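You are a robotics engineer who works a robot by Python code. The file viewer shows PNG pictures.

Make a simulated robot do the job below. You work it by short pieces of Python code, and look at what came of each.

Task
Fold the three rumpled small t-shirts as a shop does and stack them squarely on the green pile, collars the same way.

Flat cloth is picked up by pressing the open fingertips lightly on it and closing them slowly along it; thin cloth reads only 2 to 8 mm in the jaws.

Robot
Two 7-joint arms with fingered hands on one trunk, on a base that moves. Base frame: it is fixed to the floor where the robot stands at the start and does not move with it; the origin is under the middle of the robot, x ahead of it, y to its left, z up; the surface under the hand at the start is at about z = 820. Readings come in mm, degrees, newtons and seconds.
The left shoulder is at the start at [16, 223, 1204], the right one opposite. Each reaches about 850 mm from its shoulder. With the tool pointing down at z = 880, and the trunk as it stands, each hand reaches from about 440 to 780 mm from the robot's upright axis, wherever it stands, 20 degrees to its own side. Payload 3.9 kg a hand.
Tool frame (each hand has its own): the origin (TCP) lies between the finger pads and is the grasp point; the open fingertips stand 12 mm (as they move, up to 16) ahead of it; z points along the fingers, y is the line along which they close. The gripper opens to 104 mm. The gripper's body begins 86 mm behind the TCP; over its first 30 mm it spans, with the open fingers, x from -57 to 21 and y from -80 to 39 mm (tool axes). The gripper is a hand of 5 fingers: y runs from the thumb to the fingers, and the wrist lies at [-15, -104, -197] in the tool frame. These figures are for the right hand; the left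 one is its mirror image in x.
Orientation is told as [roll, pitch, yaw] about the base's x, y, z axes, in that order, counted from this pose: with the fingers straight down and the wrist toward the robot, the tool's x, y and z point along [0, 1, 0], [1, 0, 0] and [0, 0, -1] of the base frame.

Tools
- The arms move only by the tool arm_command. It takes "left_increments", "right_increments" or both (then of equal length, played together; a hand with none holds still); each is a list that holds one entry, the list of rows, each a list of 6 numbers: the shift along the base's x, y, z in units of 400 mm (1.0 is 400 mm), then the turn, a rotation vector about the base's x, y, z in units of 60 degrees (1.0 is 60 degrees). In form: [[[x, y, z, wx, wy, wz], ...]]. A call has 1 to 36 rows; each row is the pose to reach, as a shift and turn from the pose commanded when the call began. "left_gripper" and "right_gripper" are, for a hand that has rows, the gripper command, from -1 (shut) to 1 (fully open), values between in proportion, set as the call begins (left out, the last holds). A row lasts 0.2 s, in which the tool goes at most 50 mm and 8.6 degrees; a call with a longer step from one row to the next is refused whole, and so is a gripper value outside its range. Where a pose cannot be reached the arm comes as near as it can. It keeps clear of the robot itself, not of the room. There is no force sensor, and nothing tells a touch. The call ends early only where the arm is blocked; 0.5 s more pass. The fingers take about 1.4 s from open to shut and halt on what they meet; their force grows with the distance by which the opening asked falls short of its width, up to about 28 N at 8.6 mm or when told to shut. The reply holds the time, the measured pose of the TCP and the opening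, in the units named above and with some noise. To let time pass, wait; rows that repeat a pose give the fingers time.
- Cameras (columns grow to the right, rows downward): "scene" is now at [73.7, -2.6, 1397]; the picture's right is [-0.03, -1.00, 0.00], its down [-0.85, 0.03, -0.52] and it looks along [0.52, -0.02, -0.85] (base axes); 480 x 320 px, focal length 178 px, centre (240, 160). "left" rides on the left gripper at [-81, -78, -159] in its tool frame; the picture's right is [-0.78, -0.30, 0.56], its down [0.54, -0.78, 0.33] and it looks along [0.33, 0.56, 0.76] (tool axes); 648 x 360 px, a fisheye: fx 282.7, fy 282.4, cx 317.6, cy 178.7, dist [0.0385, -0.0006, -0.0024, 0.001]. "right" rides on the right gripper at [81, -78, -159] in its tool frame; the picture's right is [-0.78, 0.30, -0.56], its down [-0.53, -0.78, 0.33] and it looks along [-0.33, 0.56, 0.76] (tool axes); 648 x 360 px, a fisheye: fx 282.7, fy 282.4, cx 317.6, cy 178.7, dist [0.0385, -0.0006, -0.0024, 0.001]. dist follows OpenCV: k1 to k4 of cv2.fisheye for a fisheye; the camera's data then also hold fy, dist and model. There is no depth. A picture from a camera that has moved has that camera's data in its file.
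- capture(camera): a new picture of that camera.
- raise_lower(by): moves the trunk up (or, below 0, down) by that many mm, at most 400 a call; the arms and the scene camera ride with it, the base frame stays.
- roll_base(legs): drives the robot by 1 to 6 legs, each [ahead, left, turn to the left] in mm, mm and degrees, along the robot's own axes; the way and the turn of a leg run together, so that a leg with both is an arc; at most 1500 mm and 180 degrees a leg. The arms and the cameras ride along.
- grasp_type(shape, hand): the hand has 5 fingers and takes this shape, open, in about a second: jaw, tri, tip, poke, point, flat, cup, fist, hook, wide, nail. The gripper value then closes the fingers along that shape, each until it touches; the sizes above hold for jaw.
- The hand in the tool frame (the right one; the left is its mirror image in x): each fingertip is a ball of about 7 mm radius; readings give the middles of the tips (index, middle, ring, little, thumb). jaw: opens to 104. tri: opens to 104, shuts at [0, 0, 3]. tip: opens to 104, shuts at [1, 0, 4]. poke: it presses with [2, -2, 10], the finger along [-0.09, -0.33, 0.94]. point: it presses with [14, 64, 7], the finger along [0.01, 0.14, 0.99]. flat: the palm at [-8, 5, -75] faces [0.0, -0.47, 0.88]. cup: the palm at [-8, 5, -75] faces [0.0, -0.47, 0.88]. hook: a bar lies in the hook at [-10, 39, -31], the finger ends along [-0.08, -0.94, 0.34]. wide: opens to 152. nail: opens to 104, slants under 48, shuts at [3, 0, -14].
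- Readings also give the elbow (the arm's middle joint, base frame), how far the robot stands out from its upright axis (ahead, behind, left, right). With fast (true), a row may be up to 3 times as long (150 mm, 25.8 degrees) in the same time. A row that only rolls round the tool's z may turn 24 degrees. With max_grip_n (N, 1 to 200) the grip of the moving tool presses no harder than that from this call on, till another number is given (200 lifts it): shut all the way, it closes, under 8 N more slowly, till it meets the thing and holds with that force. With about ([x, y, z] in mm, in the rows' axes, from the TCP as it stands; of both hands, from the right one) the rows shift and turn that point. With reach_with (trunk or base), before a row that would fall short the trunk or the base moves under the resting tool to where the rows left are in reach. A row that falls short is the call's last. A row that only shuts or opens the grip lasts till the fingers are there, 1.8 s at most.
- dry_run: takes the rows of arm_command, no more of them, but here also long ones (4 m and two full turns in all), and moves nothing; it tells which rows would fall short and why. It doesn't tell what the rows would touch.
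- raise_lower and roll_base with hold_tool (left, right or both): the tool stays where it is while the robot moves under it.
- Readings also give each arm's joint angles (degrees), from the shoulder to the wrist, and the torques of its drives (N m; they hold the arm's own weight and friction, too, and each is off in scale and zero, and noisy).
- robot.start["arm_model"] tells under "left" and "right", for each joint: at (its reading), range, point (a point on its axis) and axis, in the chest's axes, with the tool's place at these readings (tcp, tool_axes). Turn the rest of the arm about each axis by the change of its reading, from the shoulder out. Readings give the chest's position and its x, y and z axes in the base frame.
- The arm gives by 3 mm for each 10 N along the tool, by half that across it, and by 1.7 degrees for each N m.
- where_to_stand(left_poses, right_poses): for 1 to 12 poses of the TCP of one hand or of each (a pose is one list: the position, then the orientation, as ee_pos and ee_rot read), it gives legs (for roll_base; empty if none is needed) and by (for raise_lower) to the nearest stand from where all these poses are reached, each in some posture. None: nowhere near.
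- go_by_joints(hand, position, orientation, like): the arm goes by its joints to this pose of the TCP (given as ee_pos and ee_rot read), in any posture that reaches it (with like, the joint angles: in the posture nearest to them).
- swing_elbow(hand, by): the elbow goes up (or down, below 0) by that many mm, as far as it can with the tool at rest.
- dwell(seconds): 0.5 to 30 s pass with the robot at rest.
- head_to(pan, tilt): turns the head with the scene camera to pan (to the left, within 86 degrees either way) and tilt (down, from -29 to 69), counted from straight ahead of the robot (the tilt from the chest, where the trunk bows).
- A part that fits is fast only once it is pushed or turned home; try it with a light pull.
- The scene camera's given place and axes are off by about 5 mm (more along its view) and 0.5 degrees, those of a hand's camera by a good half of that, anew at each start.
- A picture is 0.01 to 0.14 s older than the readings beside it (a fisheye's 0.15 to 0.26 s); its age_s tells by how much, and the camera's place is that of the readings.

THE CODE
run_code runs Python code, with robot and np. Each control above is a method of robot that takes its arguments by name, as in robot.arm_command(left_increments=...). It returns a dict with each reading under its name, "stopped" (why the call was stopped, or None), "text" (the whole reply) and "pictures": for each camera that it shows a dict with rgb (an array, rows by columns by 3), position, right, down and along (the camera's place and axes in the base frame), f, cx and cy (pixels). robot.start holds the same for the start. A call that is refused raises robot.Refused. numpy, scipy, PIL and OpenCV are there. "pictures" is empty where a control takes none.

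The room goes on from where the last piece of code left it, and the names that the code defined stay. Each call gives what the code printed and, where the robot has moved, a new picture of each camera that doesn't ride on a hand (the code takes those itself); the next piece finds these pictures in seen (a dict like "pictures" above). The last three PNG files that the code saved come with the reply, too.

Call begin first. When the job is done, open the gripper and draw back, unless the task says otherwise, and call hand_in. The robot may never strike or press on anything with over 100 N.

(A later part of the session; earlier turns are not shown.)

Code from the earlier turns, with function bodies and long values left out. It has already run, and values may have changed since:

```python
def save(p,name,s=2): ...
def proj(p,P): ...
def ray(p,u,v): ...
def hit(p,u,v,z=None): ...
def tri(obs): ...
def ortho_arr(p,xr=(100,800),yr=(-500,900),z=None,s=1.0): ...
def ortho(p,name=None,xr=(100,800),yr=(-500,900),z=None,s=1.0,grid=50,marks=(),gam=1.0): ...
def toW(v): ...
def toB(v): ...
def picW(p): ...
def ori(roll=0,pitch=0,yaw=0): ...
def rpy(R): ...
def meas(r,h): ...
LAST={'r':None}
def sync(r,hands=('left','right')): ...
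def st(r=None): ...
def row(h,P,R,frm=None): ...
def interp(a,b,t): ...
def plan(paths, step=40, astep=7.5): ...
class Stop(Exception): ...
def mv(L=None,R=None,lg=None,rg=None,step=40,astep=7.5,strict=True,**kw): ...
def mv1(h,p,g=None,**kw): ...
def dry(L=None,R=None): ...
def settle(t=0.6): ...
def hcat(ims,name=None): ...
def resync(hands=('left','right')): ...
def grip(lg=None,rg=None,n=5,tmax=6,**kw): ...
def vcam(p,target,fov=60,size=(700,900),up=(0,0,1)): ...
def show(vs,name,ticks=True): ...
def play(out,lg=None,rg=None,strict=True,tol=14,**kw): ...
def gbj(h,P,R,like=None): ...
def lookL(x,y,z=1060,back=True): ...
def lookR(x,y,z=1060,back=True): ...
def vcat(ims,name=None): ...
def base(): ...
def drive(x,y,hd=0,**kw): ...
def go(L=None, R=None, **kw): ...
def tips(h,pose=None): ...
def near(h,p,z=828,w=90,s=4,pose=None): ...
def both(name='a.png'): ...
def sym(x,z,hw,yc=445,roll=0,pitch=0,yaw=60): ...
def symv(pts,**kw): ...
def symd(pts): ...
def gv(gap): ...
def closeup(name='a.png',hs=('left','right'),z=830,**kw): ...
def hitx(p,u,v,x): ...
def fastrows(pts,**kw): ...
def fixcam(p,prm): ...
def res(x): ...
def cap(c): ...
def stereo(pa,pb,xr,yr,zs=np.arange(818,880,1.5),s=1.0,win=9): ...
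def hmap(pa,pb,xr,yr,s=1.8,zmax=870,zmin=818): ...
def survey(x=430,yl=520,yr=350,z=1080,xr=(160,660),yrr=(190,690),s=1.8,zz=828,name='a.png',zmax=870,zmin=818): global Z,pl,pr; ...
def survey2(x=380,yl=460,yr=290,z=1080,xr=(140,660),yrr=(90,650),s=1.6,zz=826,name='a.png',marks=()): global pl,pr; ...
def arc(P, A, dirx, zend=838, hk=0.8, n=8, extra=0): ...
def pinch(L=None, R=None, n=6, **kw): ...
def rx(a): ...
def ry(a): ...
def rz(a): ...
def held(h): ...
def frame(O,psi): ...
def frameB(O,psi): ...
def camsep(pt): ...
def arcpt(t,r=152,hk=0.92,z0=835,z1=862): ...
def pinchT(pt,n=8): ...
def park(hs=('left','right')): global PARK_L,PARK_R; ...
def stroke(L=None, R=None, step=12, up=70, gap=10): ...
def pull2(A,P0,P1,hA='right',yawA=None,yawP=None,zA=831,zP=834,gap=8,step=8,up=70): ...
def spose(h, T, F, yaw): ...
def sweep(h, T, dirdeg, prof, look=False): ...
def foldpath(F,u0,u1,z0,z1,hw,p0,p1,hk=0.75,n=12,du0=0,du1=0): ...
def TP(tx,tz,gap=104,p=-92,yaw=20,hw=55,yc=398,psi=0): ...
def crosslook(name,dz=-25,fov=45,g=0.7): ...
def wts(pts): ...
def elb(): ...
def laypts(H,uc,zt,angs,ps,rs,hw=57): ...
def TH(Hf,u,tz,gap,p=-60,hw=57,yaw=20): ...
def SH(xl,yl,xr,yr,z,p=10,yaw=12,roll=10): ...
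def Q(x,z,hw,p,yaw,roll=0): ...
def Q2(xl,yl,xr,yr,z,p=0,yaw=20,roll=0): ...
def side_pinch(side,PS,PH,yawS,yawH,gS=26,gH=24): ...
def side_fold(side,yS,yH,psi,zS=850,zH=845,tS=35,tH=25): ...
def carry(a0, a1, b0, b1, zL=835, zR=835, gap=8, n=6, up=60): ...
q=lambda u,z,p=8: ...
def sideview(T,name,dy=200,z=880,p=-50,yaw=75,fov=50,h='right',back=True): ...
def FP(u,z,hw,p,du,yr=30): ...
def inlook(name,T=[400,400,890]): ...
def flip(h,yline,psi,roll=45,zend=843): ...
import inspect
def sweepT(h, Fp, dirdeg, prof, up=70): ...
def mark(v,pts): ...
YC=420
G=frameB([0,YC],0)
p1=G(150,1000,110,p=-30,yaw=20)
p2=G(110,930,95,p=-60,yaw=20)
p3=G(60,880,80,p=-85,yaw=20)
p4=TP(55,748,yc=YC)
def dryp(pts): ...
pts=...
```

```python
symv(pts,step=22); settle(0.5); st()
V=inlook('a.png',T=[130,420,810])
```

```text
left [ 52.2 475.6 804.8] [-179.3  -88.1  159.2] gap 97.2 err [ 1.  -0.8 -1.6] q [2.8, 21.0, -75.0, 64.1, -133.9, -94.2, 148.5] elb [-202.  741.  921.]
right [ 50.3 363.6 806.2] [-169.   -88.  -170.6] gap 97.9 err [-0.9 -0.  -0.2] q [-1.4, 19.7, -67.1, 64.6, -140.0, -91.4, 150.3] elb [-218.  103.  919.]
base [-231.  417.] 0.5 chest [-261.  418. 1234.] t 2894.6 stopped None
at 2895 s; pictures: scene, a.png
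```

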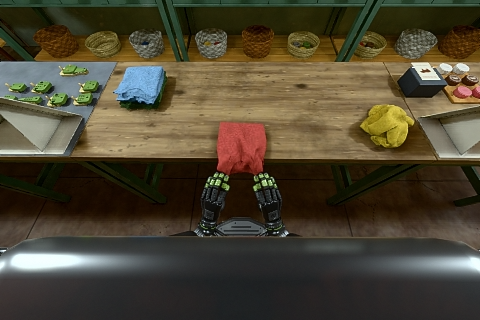

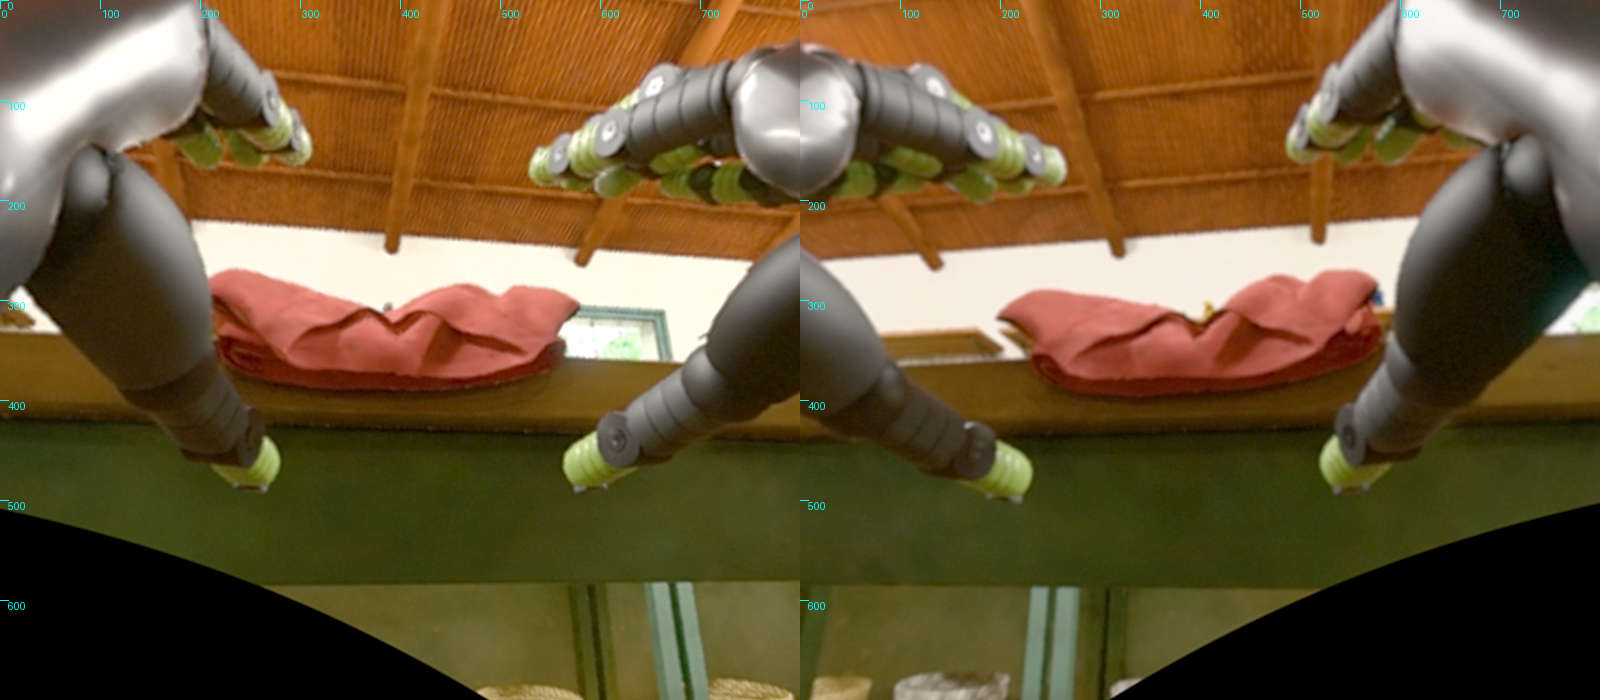

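```python
for a_,b_ in [((390,389),(385,394)),((290,347),(272,357)),((521,353),(520,345)),((388,322),(408,325)),((578,304),(578,281))]:
    print(tri([(V[0],*a_),(V[1],*b_)])[0].round())
pts=[TP(70,765,yc=YC),TP(100,770,yc=YC),TP(131,770,yc=YC)]
print(dryp(pts)); symv(pts,step=10); settle(0.5); st()
V=inlook('a.png',T=[150,420,820])
```

```text
[122. 426. 787.]
[ 94. 471. 796.]
[116. 364. 805.]
[171. 421. 841.]
[104. 338. 828.]
('every row is in reach\nleft ', 3)
left [129.1 475.7 826.3] [-179.1  -88.   158.9] gap 97.2 err [ 1.9 -0.7 -2.1] q [10.2, 20.7, -73.0, 64.5, -130.0, -87.3, 151.4] elb [-161.  739.  926.]
right [126.6 364.9 829.1] [-169.2  -88.  -170.5] gap 97.9 err [-0.6  1.2  0.7] q [5.2, 19.6, -64.1, 65.9, -137.2, -83.9, 153.1] elb [-182.  101.  923.]
base [-231.  417.] 0.5 chest [-259.  417. 1234.] t 2899.8 stopped None
at 2900 s; pictures: scene, a.png
```

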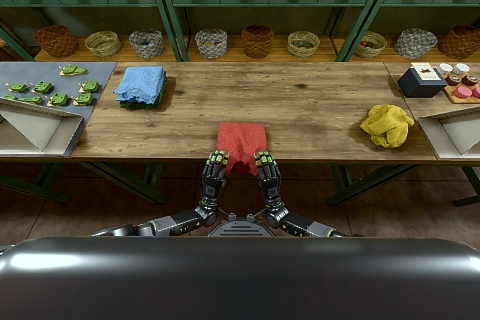

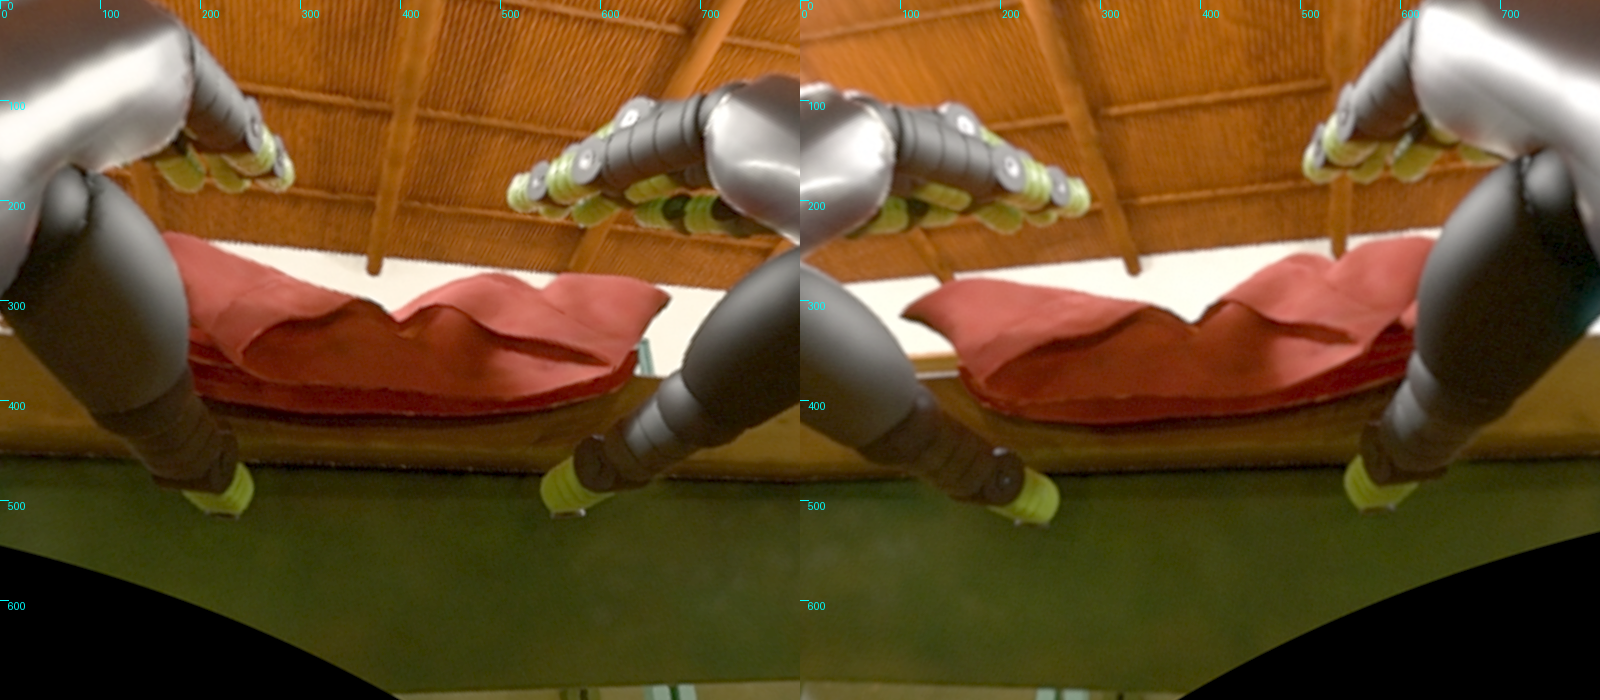

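```python
pts=[TP(134,778,yc=YC),TP(134,788,yc=YC),TP(128,798,yc=YC),TP(121,807,yc=YC),TP(119,812,yc=YC)]
print(dryp(pts)); symv(pts,step=6); settle(0.5)
print(np.round(tips('left',meas(LAST['r'],'left'))[4]),np.round(tips('right',meas(LAST['r'],'right'))[4]))
V=inlook('a.png',T=[150,420,830]); crosslook('b.png',dz=-45,fov=50)
```

```text
('every row is in reach\nleft ', 5)
[121. 475. 811.] [118. 365. 812.]
at 2907 s; pictures: scene, a.png, b.png
```

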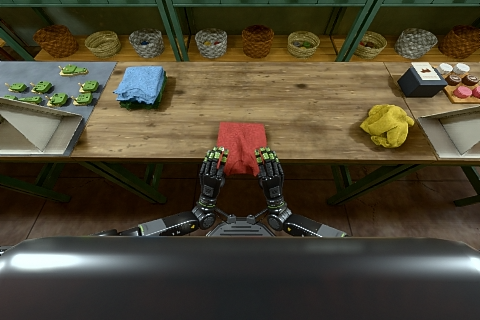

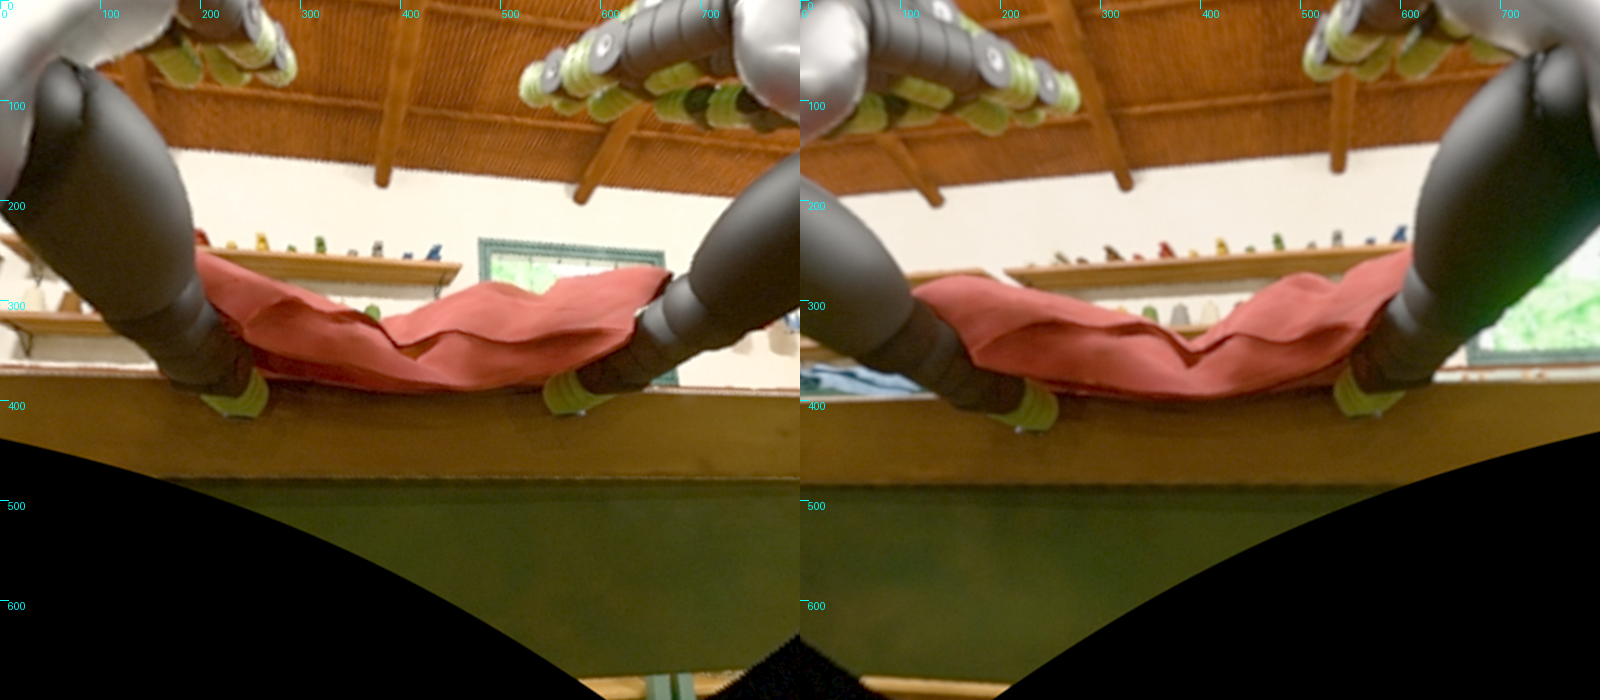

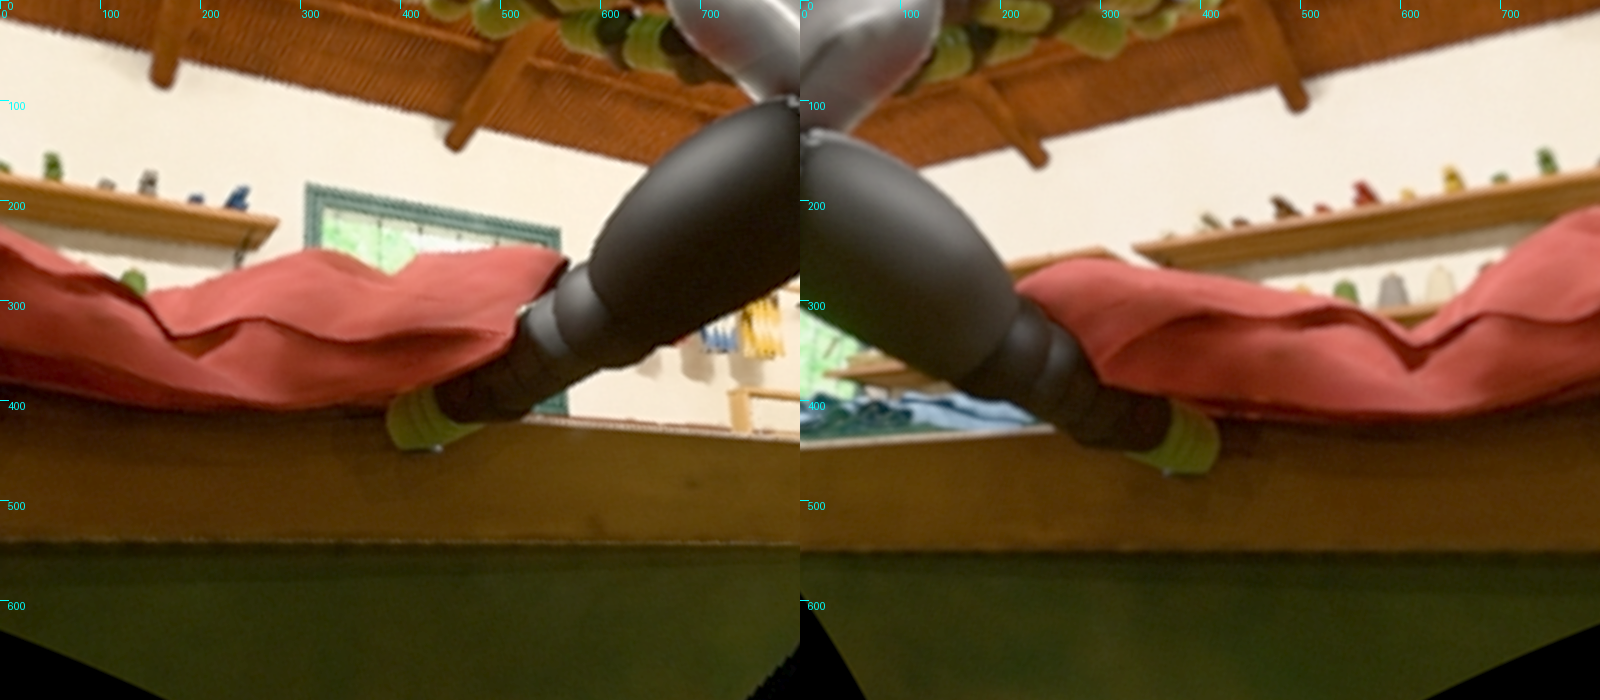

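```python
def undergrip(YC,x0=119,x1=134):
    for g in (90,76,66,58):
        symv([TP(x0,811,gap=g,yc=YC)],lg=gv(g),rg=gv(g),step=4)
    symv([TP(x1,811,gap=58,yc=YC)],step=4)
    for g,z in ((46,812),(34,814),(22,817)):
        symv([TP(x1,z,gap=g,yc=YC,p=-91)],lg=gv(g),rg=gv(g),step=3)
    pinchT(TP(x1,821,gap=4,p=-90,yc=YC),n=5)
    print(held('left'),held('right')); st()
undergrip(YC)
V=inlook('a.png',T=[150,420,830]); crosslook('b.png',dz=0,fov=45)
```

```text
gaps 15.4 11.5 t 2918.9
22.4 20.2
left [134.9 474.5 829.8] [-94.8 -89.7  74.6] gap 15.4 err [ 2.8 -1.1 -1.2] q [9.8, 22.0, -72.1, 68.1, -129.2, -83.8, 150.2] elb [-165.  746.  929.]
right [131.9 366.2 831.3] [-111.   -89.8  131.1] gap 11.5 err [-0.2  1.8  0.3] q [4.6, 20.6, -63.2, 69.1, -136.5, -80.3, 152.0] elb [-183.   95.  922.]
base [-231.  417.] 0.5 chest [-260.  416. 1233.] t 2918.9 stopped None
at 2921 s; pictures: scene, a.png, b.png
```

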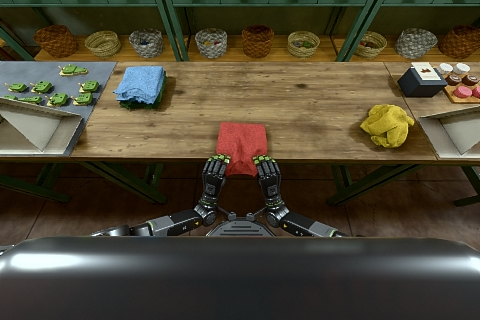

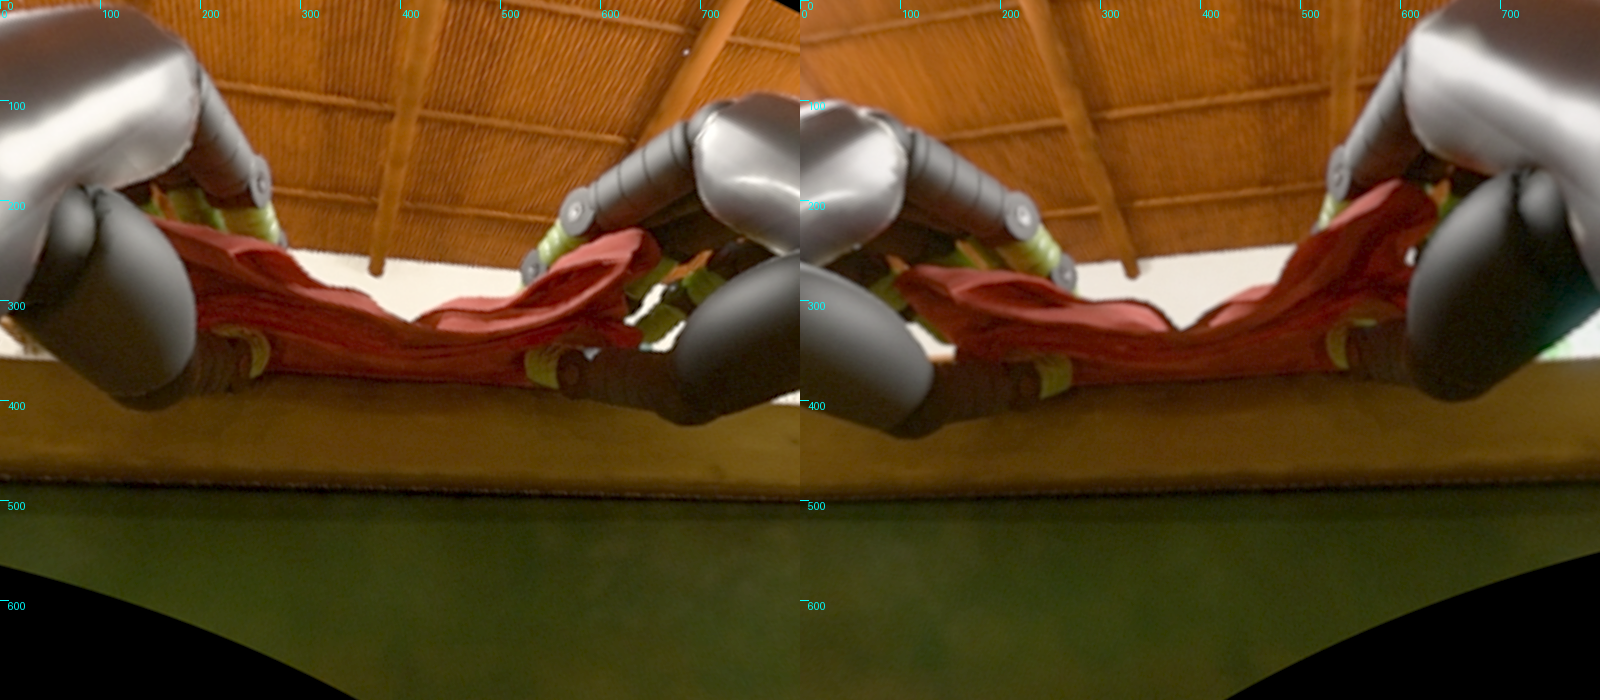

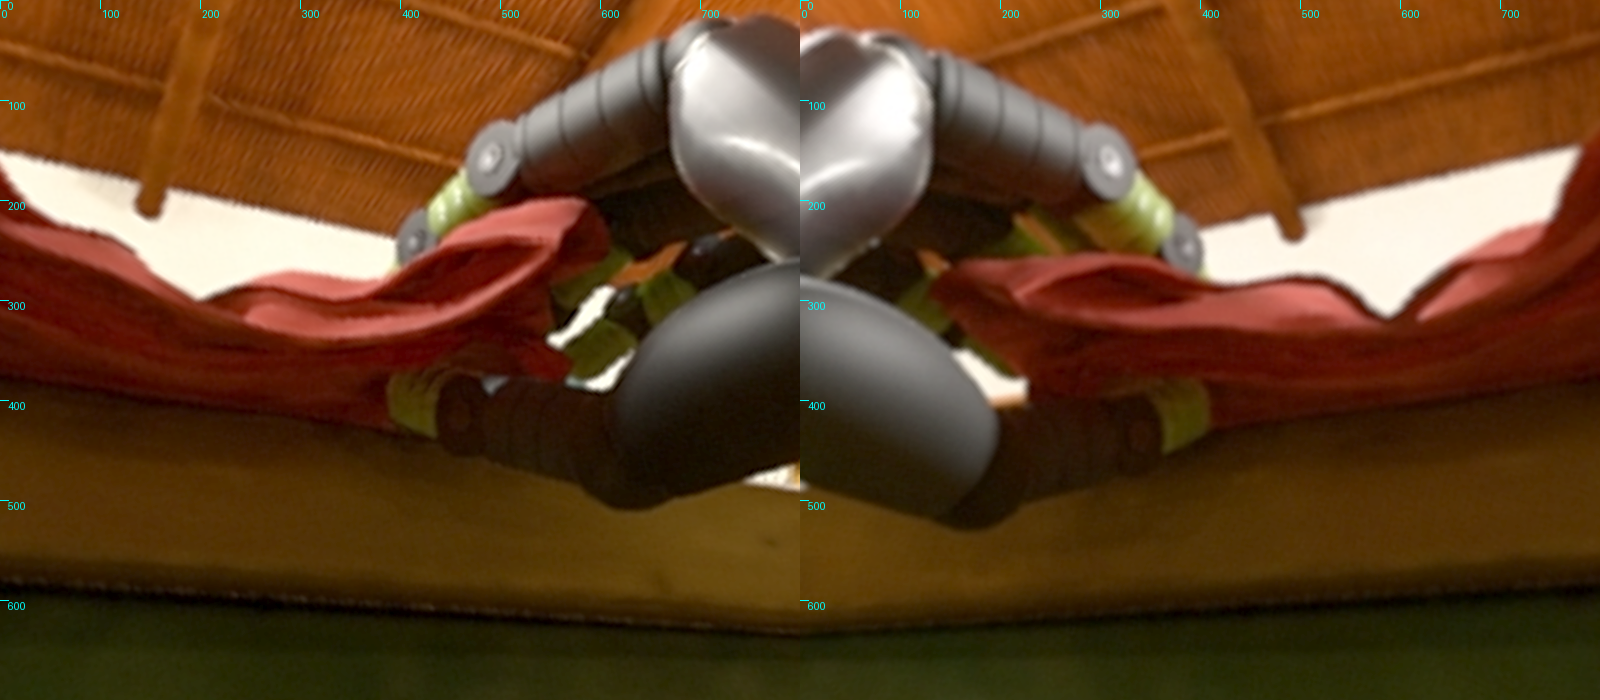

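```python
pts=[G(136,860,56,p=-86,yaw=20),G(160,915,56,p=-72,yaw=20),G(205,965,56,p=-58,yaw=20),G(260,1005,56,p=-48,yaw=20),G(300,1045,56,p=-42,yaw=20),G(330,1120,56,p=-42,yaw=20)]
print(dryp(pts)); symv(pts,step=16); settle(1.0)
print(held('left'),held('right')); st()
V=inlook('a.png',T=[350,420,1040])
```

```text
('every row is in reach\nleft ', 11)
20.9 20.1
left [ 332.1  476.1 1117.3] [ -0.1 -41.9 -20. ] gap 15.1 err [ 2.1  0.1 -2.7] q [56.4, 34.9, -55.9, 115.5, 9.9, -57.3, 54.3] elb [  14.  817. 1088.]
right [ 330.1  365.9 1120.6] [ -0.1 -42.1  20.3] gap 8.9 err [0.1 1.9 0.6] q [50.0, 31.2, -47.7, 116.7, 9.3, -59.7, 46.9] elb [  12.   42. 1055.]
base [-231.  417.] 0.5 chest [-258.  418. 1234.] t 2928.4 stopped None
at 2928 s; pictures: scene, a.png
```

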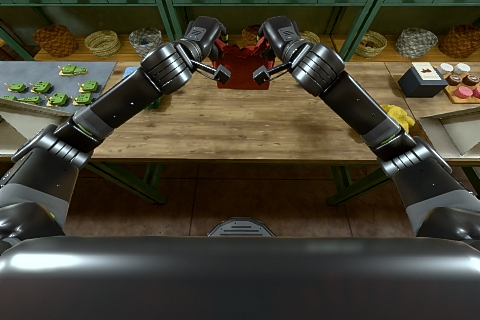

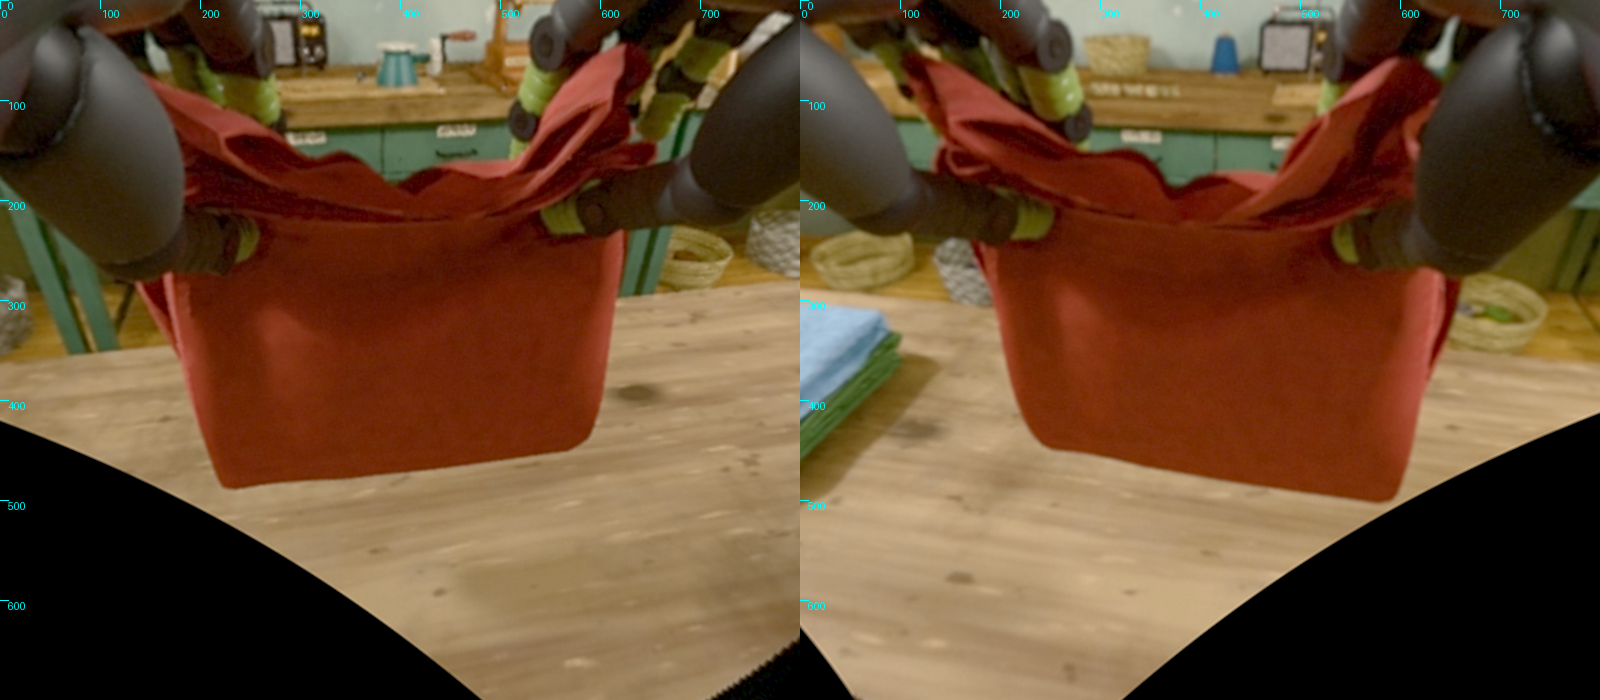

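```python
for a_,b_ in [((228,487),(248,447)),((583,445),(588,500))]:
    print(tri([(V[0],*a_),(V[1],*b_)])[0].round())
r=robot.swing_elbow(hand='left',by=-150); sync(r); print(r['stopped']); elb()
drive(-40,417); drive(-40,560)
r=robot.head_to(pan=40,tilt=50); sync(r)
st(); print(held('left'),held('right'))
```

```text
[361. 510. 956.]
[330. 330. 982.]
None
base [-41.2 420.1   0.5]
base [-40.5 557.8   0.7]
left [ 524.2  613.4 1117. ] [ -0.1 -41.8 -19.9] gap 15.1 err [0. 0. 0.] q [31.6, 2.1, -17.3, 115.4, 9.4, -65.1, 5.3] elb [155. 787. 962.]
right [ 520.6  505.1 1120.8] [  0.  -42.2  20.3] gap 8.9 err [0. 0. 0.] q [50.0, 31.2, -47.7, 116.7, 9.3, -59.7, 46.9] elb [ 203.  179. 1058.]
base [-41. 558.] 0.7 chest [ -67.  556. 1235.] t 2936.1 stopped None
20.9 20.1
at 2936 s; pictures: scene
```

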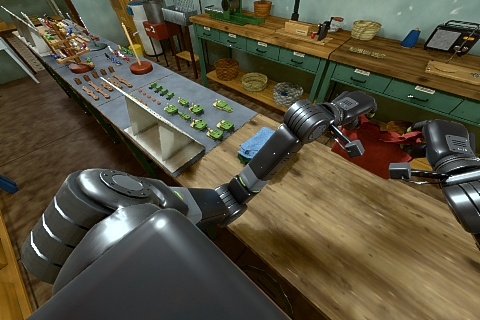

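```python
H=frameB([492,869.5],1.6)
for yc in (660,750,815):
    pt=frameB([492,yc],1.0)(45,1120,56.5,p=-40,yaw=20)
    t=dryp([pt]); print(t)
    if not t[0].startswith('every'): break
    symv([pt],step=18); e=elb(); print(yc,e,held('left'),held('right'))
    if e[1]>1000:
        r=robot.swing_elbow(hand='left',by=-60); sync(r); print('swung',elb())
print(dryp([H(70,1120,57,p=-35,yaw=20)]))
settle(0.5); V=inlook('a.png',T=[560,830,960])
```

```text
('every row is in reach\nleft ', 3)
660 [156. 899. 990.] 20.9 20.1
('every row is in reach\nleft ', 2)
750 [ 126.  952. 1003.] 21.5 20.1
('every row is in reach\nleft ', 2)
815 [ 106.  983. 1018.] 21.5 20.1
('every row is in reach\nleft ', 2)
at 2941 s; pictures: scene, a.png
```

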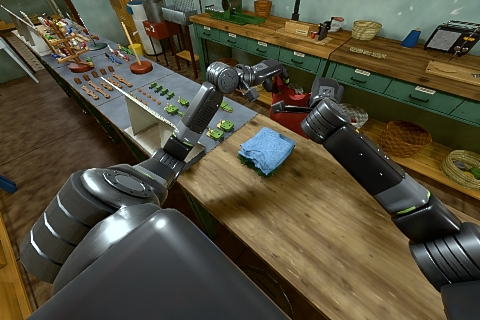

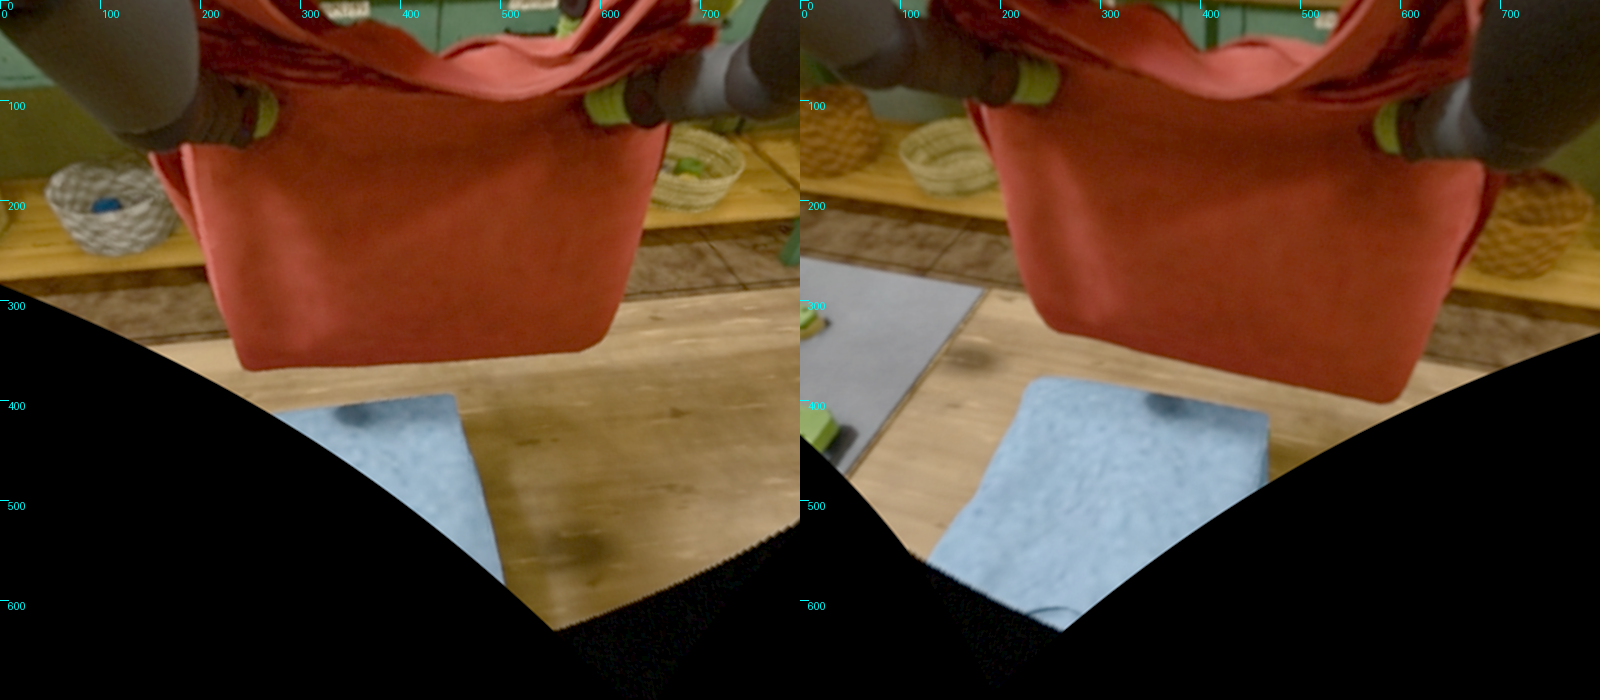

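```python
top=888
symv([H(72,1120,57,p=-35,yaw=20)],step=15); print(elb())
go(*H(74,top+178,57,p=-35,yaw=20),step=12); settle(1.5); print(elb(),held('left'),held('right'))
V=inlook('a.png',T=[575,870,900])
```

```text
[ 127. 1000. 1048.]
[ 116.  992. 1029.] 21.5 20.1
at 2948 s; pictures: scene, a.png
```

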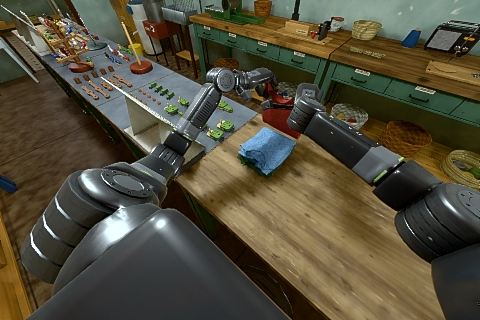

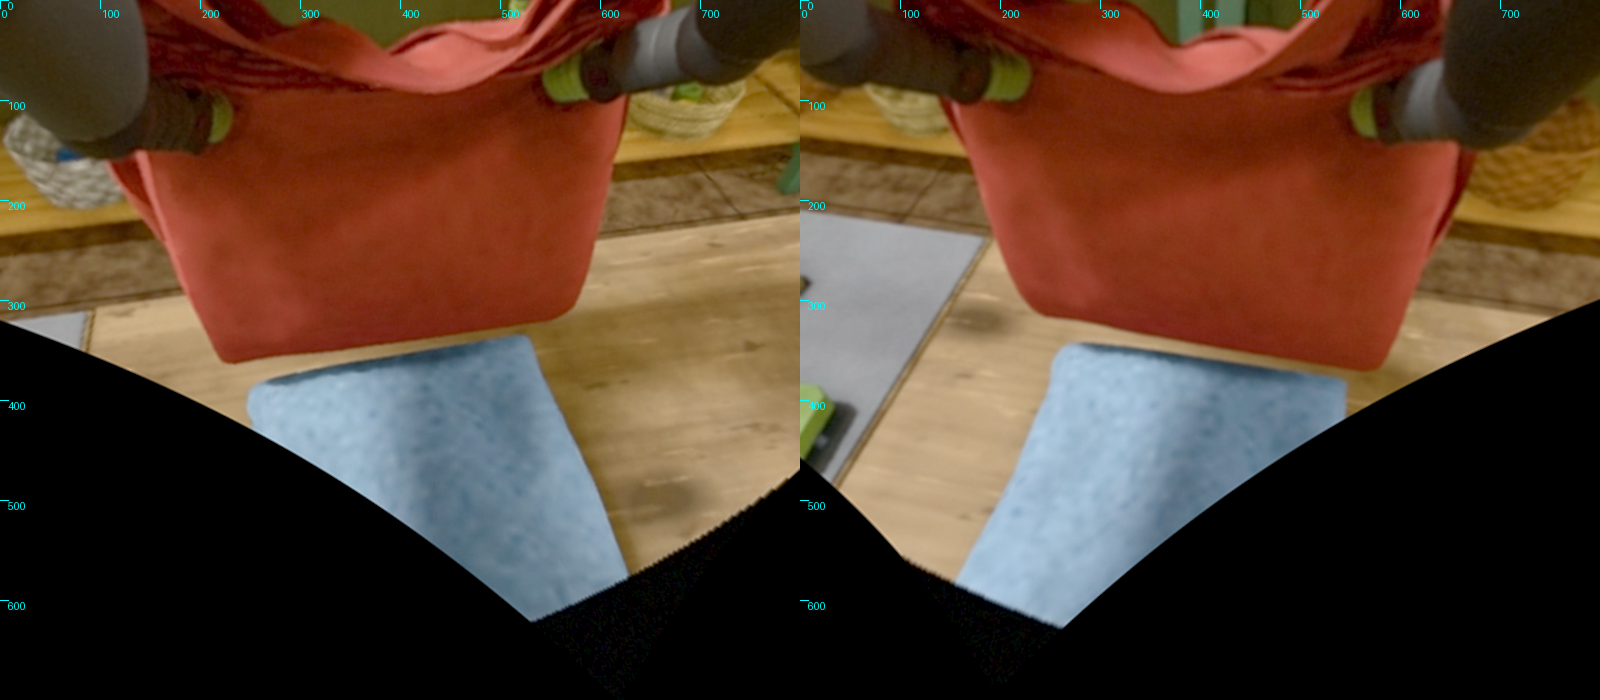

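```python
for n,a_,b_ in [('redL',(224,361),(236,313)),('redR',(570,313),(582,368)),('blueL',(254,387),(262,346)),('blueR',(526,337),(546,381))]:
    X,e=tri([(V[0],*a_),(V[1],*b_)]); print(n,X.round(),np.round(e,1), hit(V[0],*a_,882).round() if 'blue' in n else '', hit(V[1],*b_,882).round() if 'blue' in n else '')
st()
```

```text
redL [577. 964. 909.] [1.3 1.3]  
redR [571. 775. 916.] [0.1 0.1]  
blueL [576. 954. 882.] [1.3 1.3] [578. 954. 882.] [575. 954. 882.]
blueR [592. 785. 870.] [0.2 0.2] [584. 790. 882.] [584. 787. 882.]
left [ 564.8  928.5 1067.1] [  0.1 -34.9 -18.3] gap 10.3 err [ 0.4 -0.   1.1] q [30.7, 39.7, 0.1, 91.1, 61.9, -52.3, -19.8] elb [ 116.  992. 1029.]
right [ 568.5  814.1 1066.4] [ -0.1 -34.9  21.6] gap 8.9 err [ 1.  -0.5  0.4] q [79.4, -15.0, -86.7, 57.5, 9.8, -53.1, 76.9] elb [ 279.  441. 1177.]
base [-41. 558.] 0.7 chest [ -65.  560. 1235.] t 2947.9 stopped None
at 2948 s; pictures: none, as the robot has not moved
```

```python
zt=885
pts=[H(74,zt+155,57,p=-35,yaw=20)]+laypts(H,97,zt,[108,120,132,144],[-38,-42,-46,-50],[154,152,151,151])
print(dryp(pts)); symv(pts,step=10); settle(0.5); print(elb(),held('left'),held('right'))
V=inlook('a.png',T=[540,870,910])
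```

```text
('every row is in reach\nleft ', 5)
[-24. 951. 952.] 21.5 21.1
at 2953 s; pictures: scene, a.png
```

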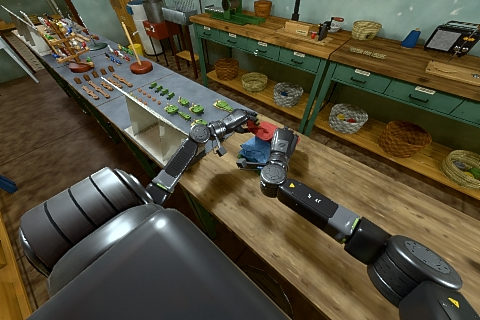

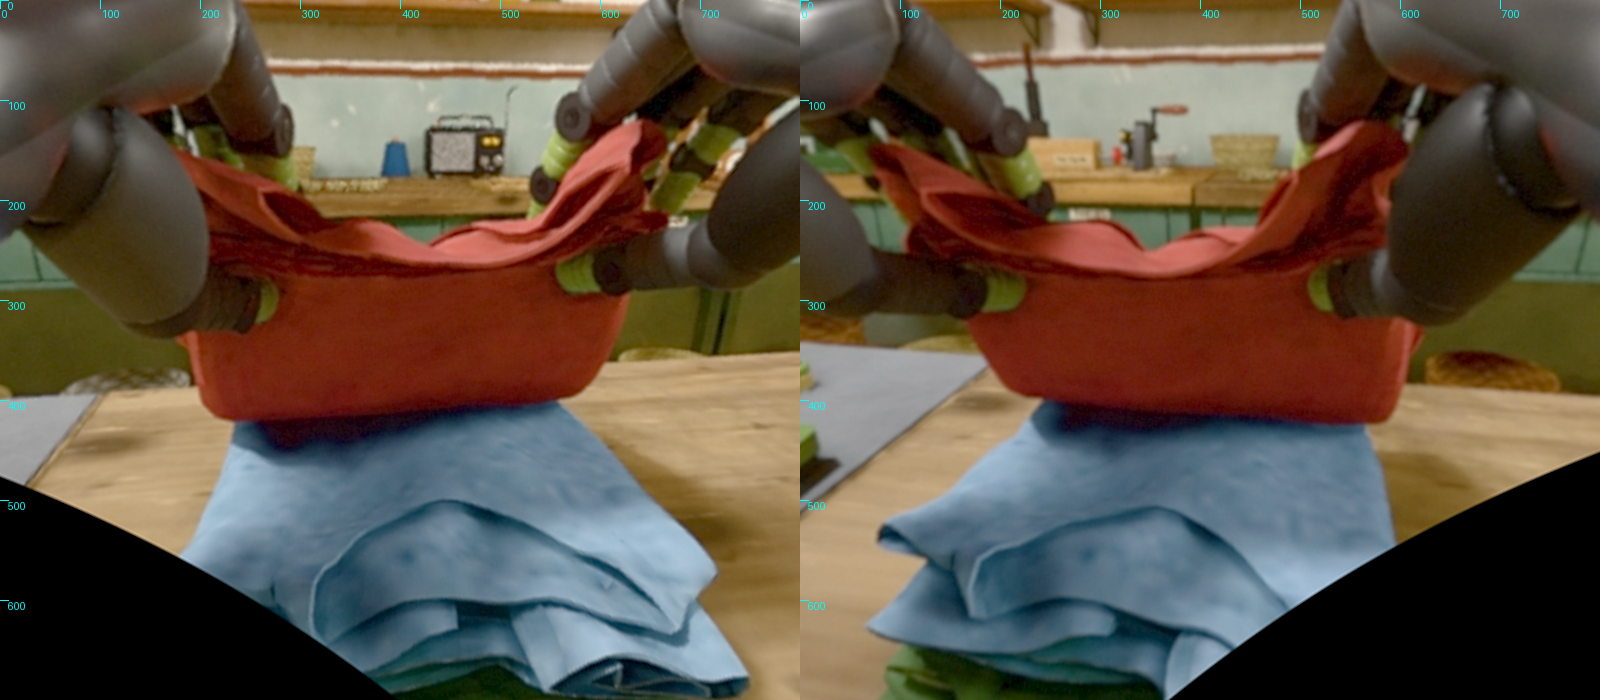

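```python
for n,a_,b_ in [('neck',(447,500),(357,508)),('npL',(322,570),(175,552)),('npR',(683,632),(520,640))]:
    X,e=tri([(V[0],*a_),(V[1],*b_)]); print(n,X.round(),np.round(e,1))
pts=laypts(H,97,zt,[155,164,170],[-54,-57,-60],[153,156,158])
print(dryp(pts)); symv(pts,step=8); settle(0.5); print(elb(),held('left'),held('right')); st()
V=inlook('a.png',T=[470,870,890])
```

```text
neck [437. 868. 890.] [0.2 0.2]
npL [395. 913. 900.] [0.7 0.7]
npR [382. 812. 888.] [7. 7.]
('every row is in reach\nleft ', 3)
[-44. 865. 916.] 19.2 21.1
left [430.9 926.1 912.6] [  0.3 -60.  -18.7] gap 10.3 err [-0.9  1.2  0.2] q [-5.1, 13.8, 27.8, 92.9, 110.4, -45.1, -91.2] elb [-44. 865. 916.]
right [435.5 810.7 913.2] [  0.1 -60.2  21.6] gap 7.7 err [ 0.5 -0.2  0.8] q [42.8, -12.0, -93.1, 64.1, -60.2, -64.1, 107.6] elb [187. 425. 999.]
base [-41. 558.] 0.7 chest [ -69.  560. 1235.] t 2956.5 stopped None
at 2956 s; pictures: scene, a.png
```

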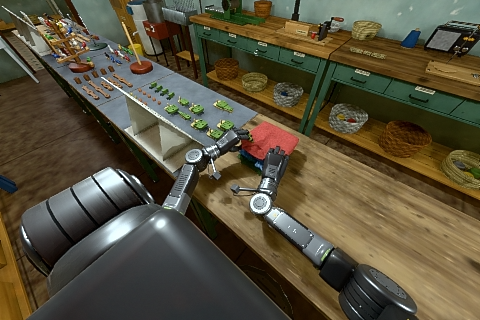

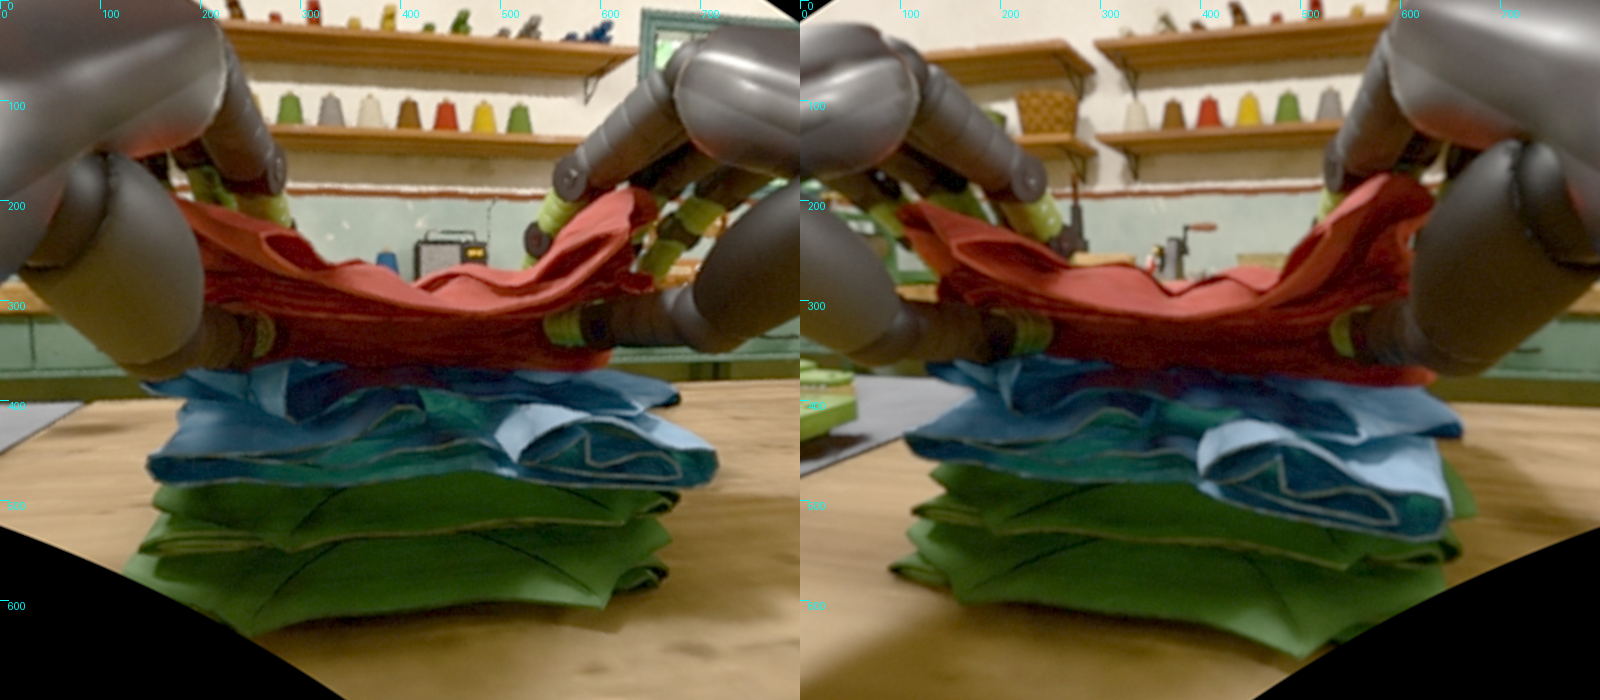

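```python
print(np.round(tips('left',meas(LAST['r'],'left'))[4]),np.round(tips('right',meas(LAST['r'],'right'))[4]))
for g in (18,30,42):
    symv([TH(H,-65,903,g)],lg=gv(g),rg=gv(g),step=3)
settle(0.5)
pts=[TH(H,-80,905,42,hw=60),TH(H,-100,906,42,hw=66),TH(H,-140,908,42,hw=76)]
print(dryp(pts)); symv(pts,step=7); settle(0.5); print(elb())
V=inlook('a.png',T=[470,870,890])
```

```text
[428. 926. 905.] [432. 810. 904.]
('every row is in reach\nleft ', 3)
[-108.  866.  929.]
at 2963 s; pictures: scene, a.png
```

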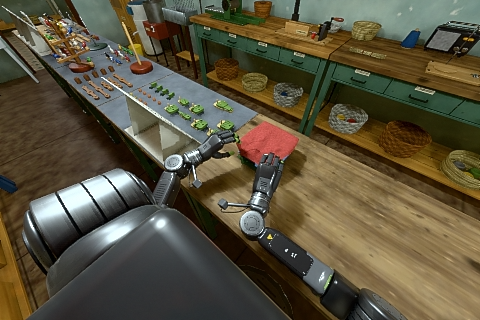

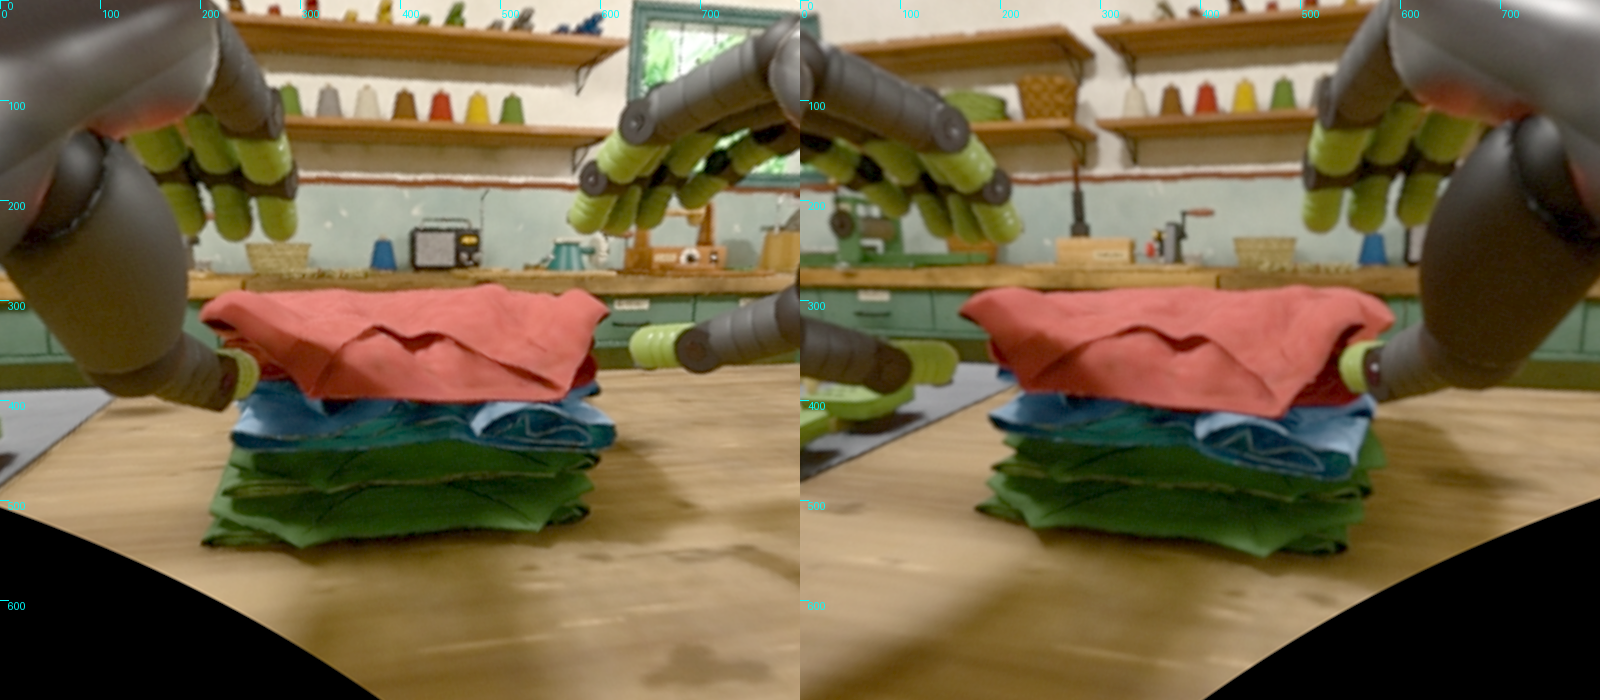

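```python
pts=[H(-130,990,80,p=-50,yaw=20),H(-70,1080,85,p=-25,yaw=20)]
print(dryp(pts)); symv(pts,step=20); print(elb())
FF=frame([492,868],1.2); pt=FF(-20,1100,85,p=-5,roll=0,yaw=20); print(dryp([pt]))
symv([pt],step=20); settle(0.8); print(elb())
pl=cap('left'); pr=cap('right')
hcat([ortho(p,None,xr=(330,650),yr=(730,1010),z=912,s=2.8) for p in (pl,pr)],'a.png')
im,Z=hmap(pl,pr,(330,650),(730,1010),2.8,950,850); im.save('b.png')
```

```text
('every row is in reach\nleft ', 6)
[ -19. 1088. 1124.]
('every row is in reach\nleft ', 3)
[ 103. 1064. 1142.]
at 2968 s; pictures: scene, a.png, b.png
```

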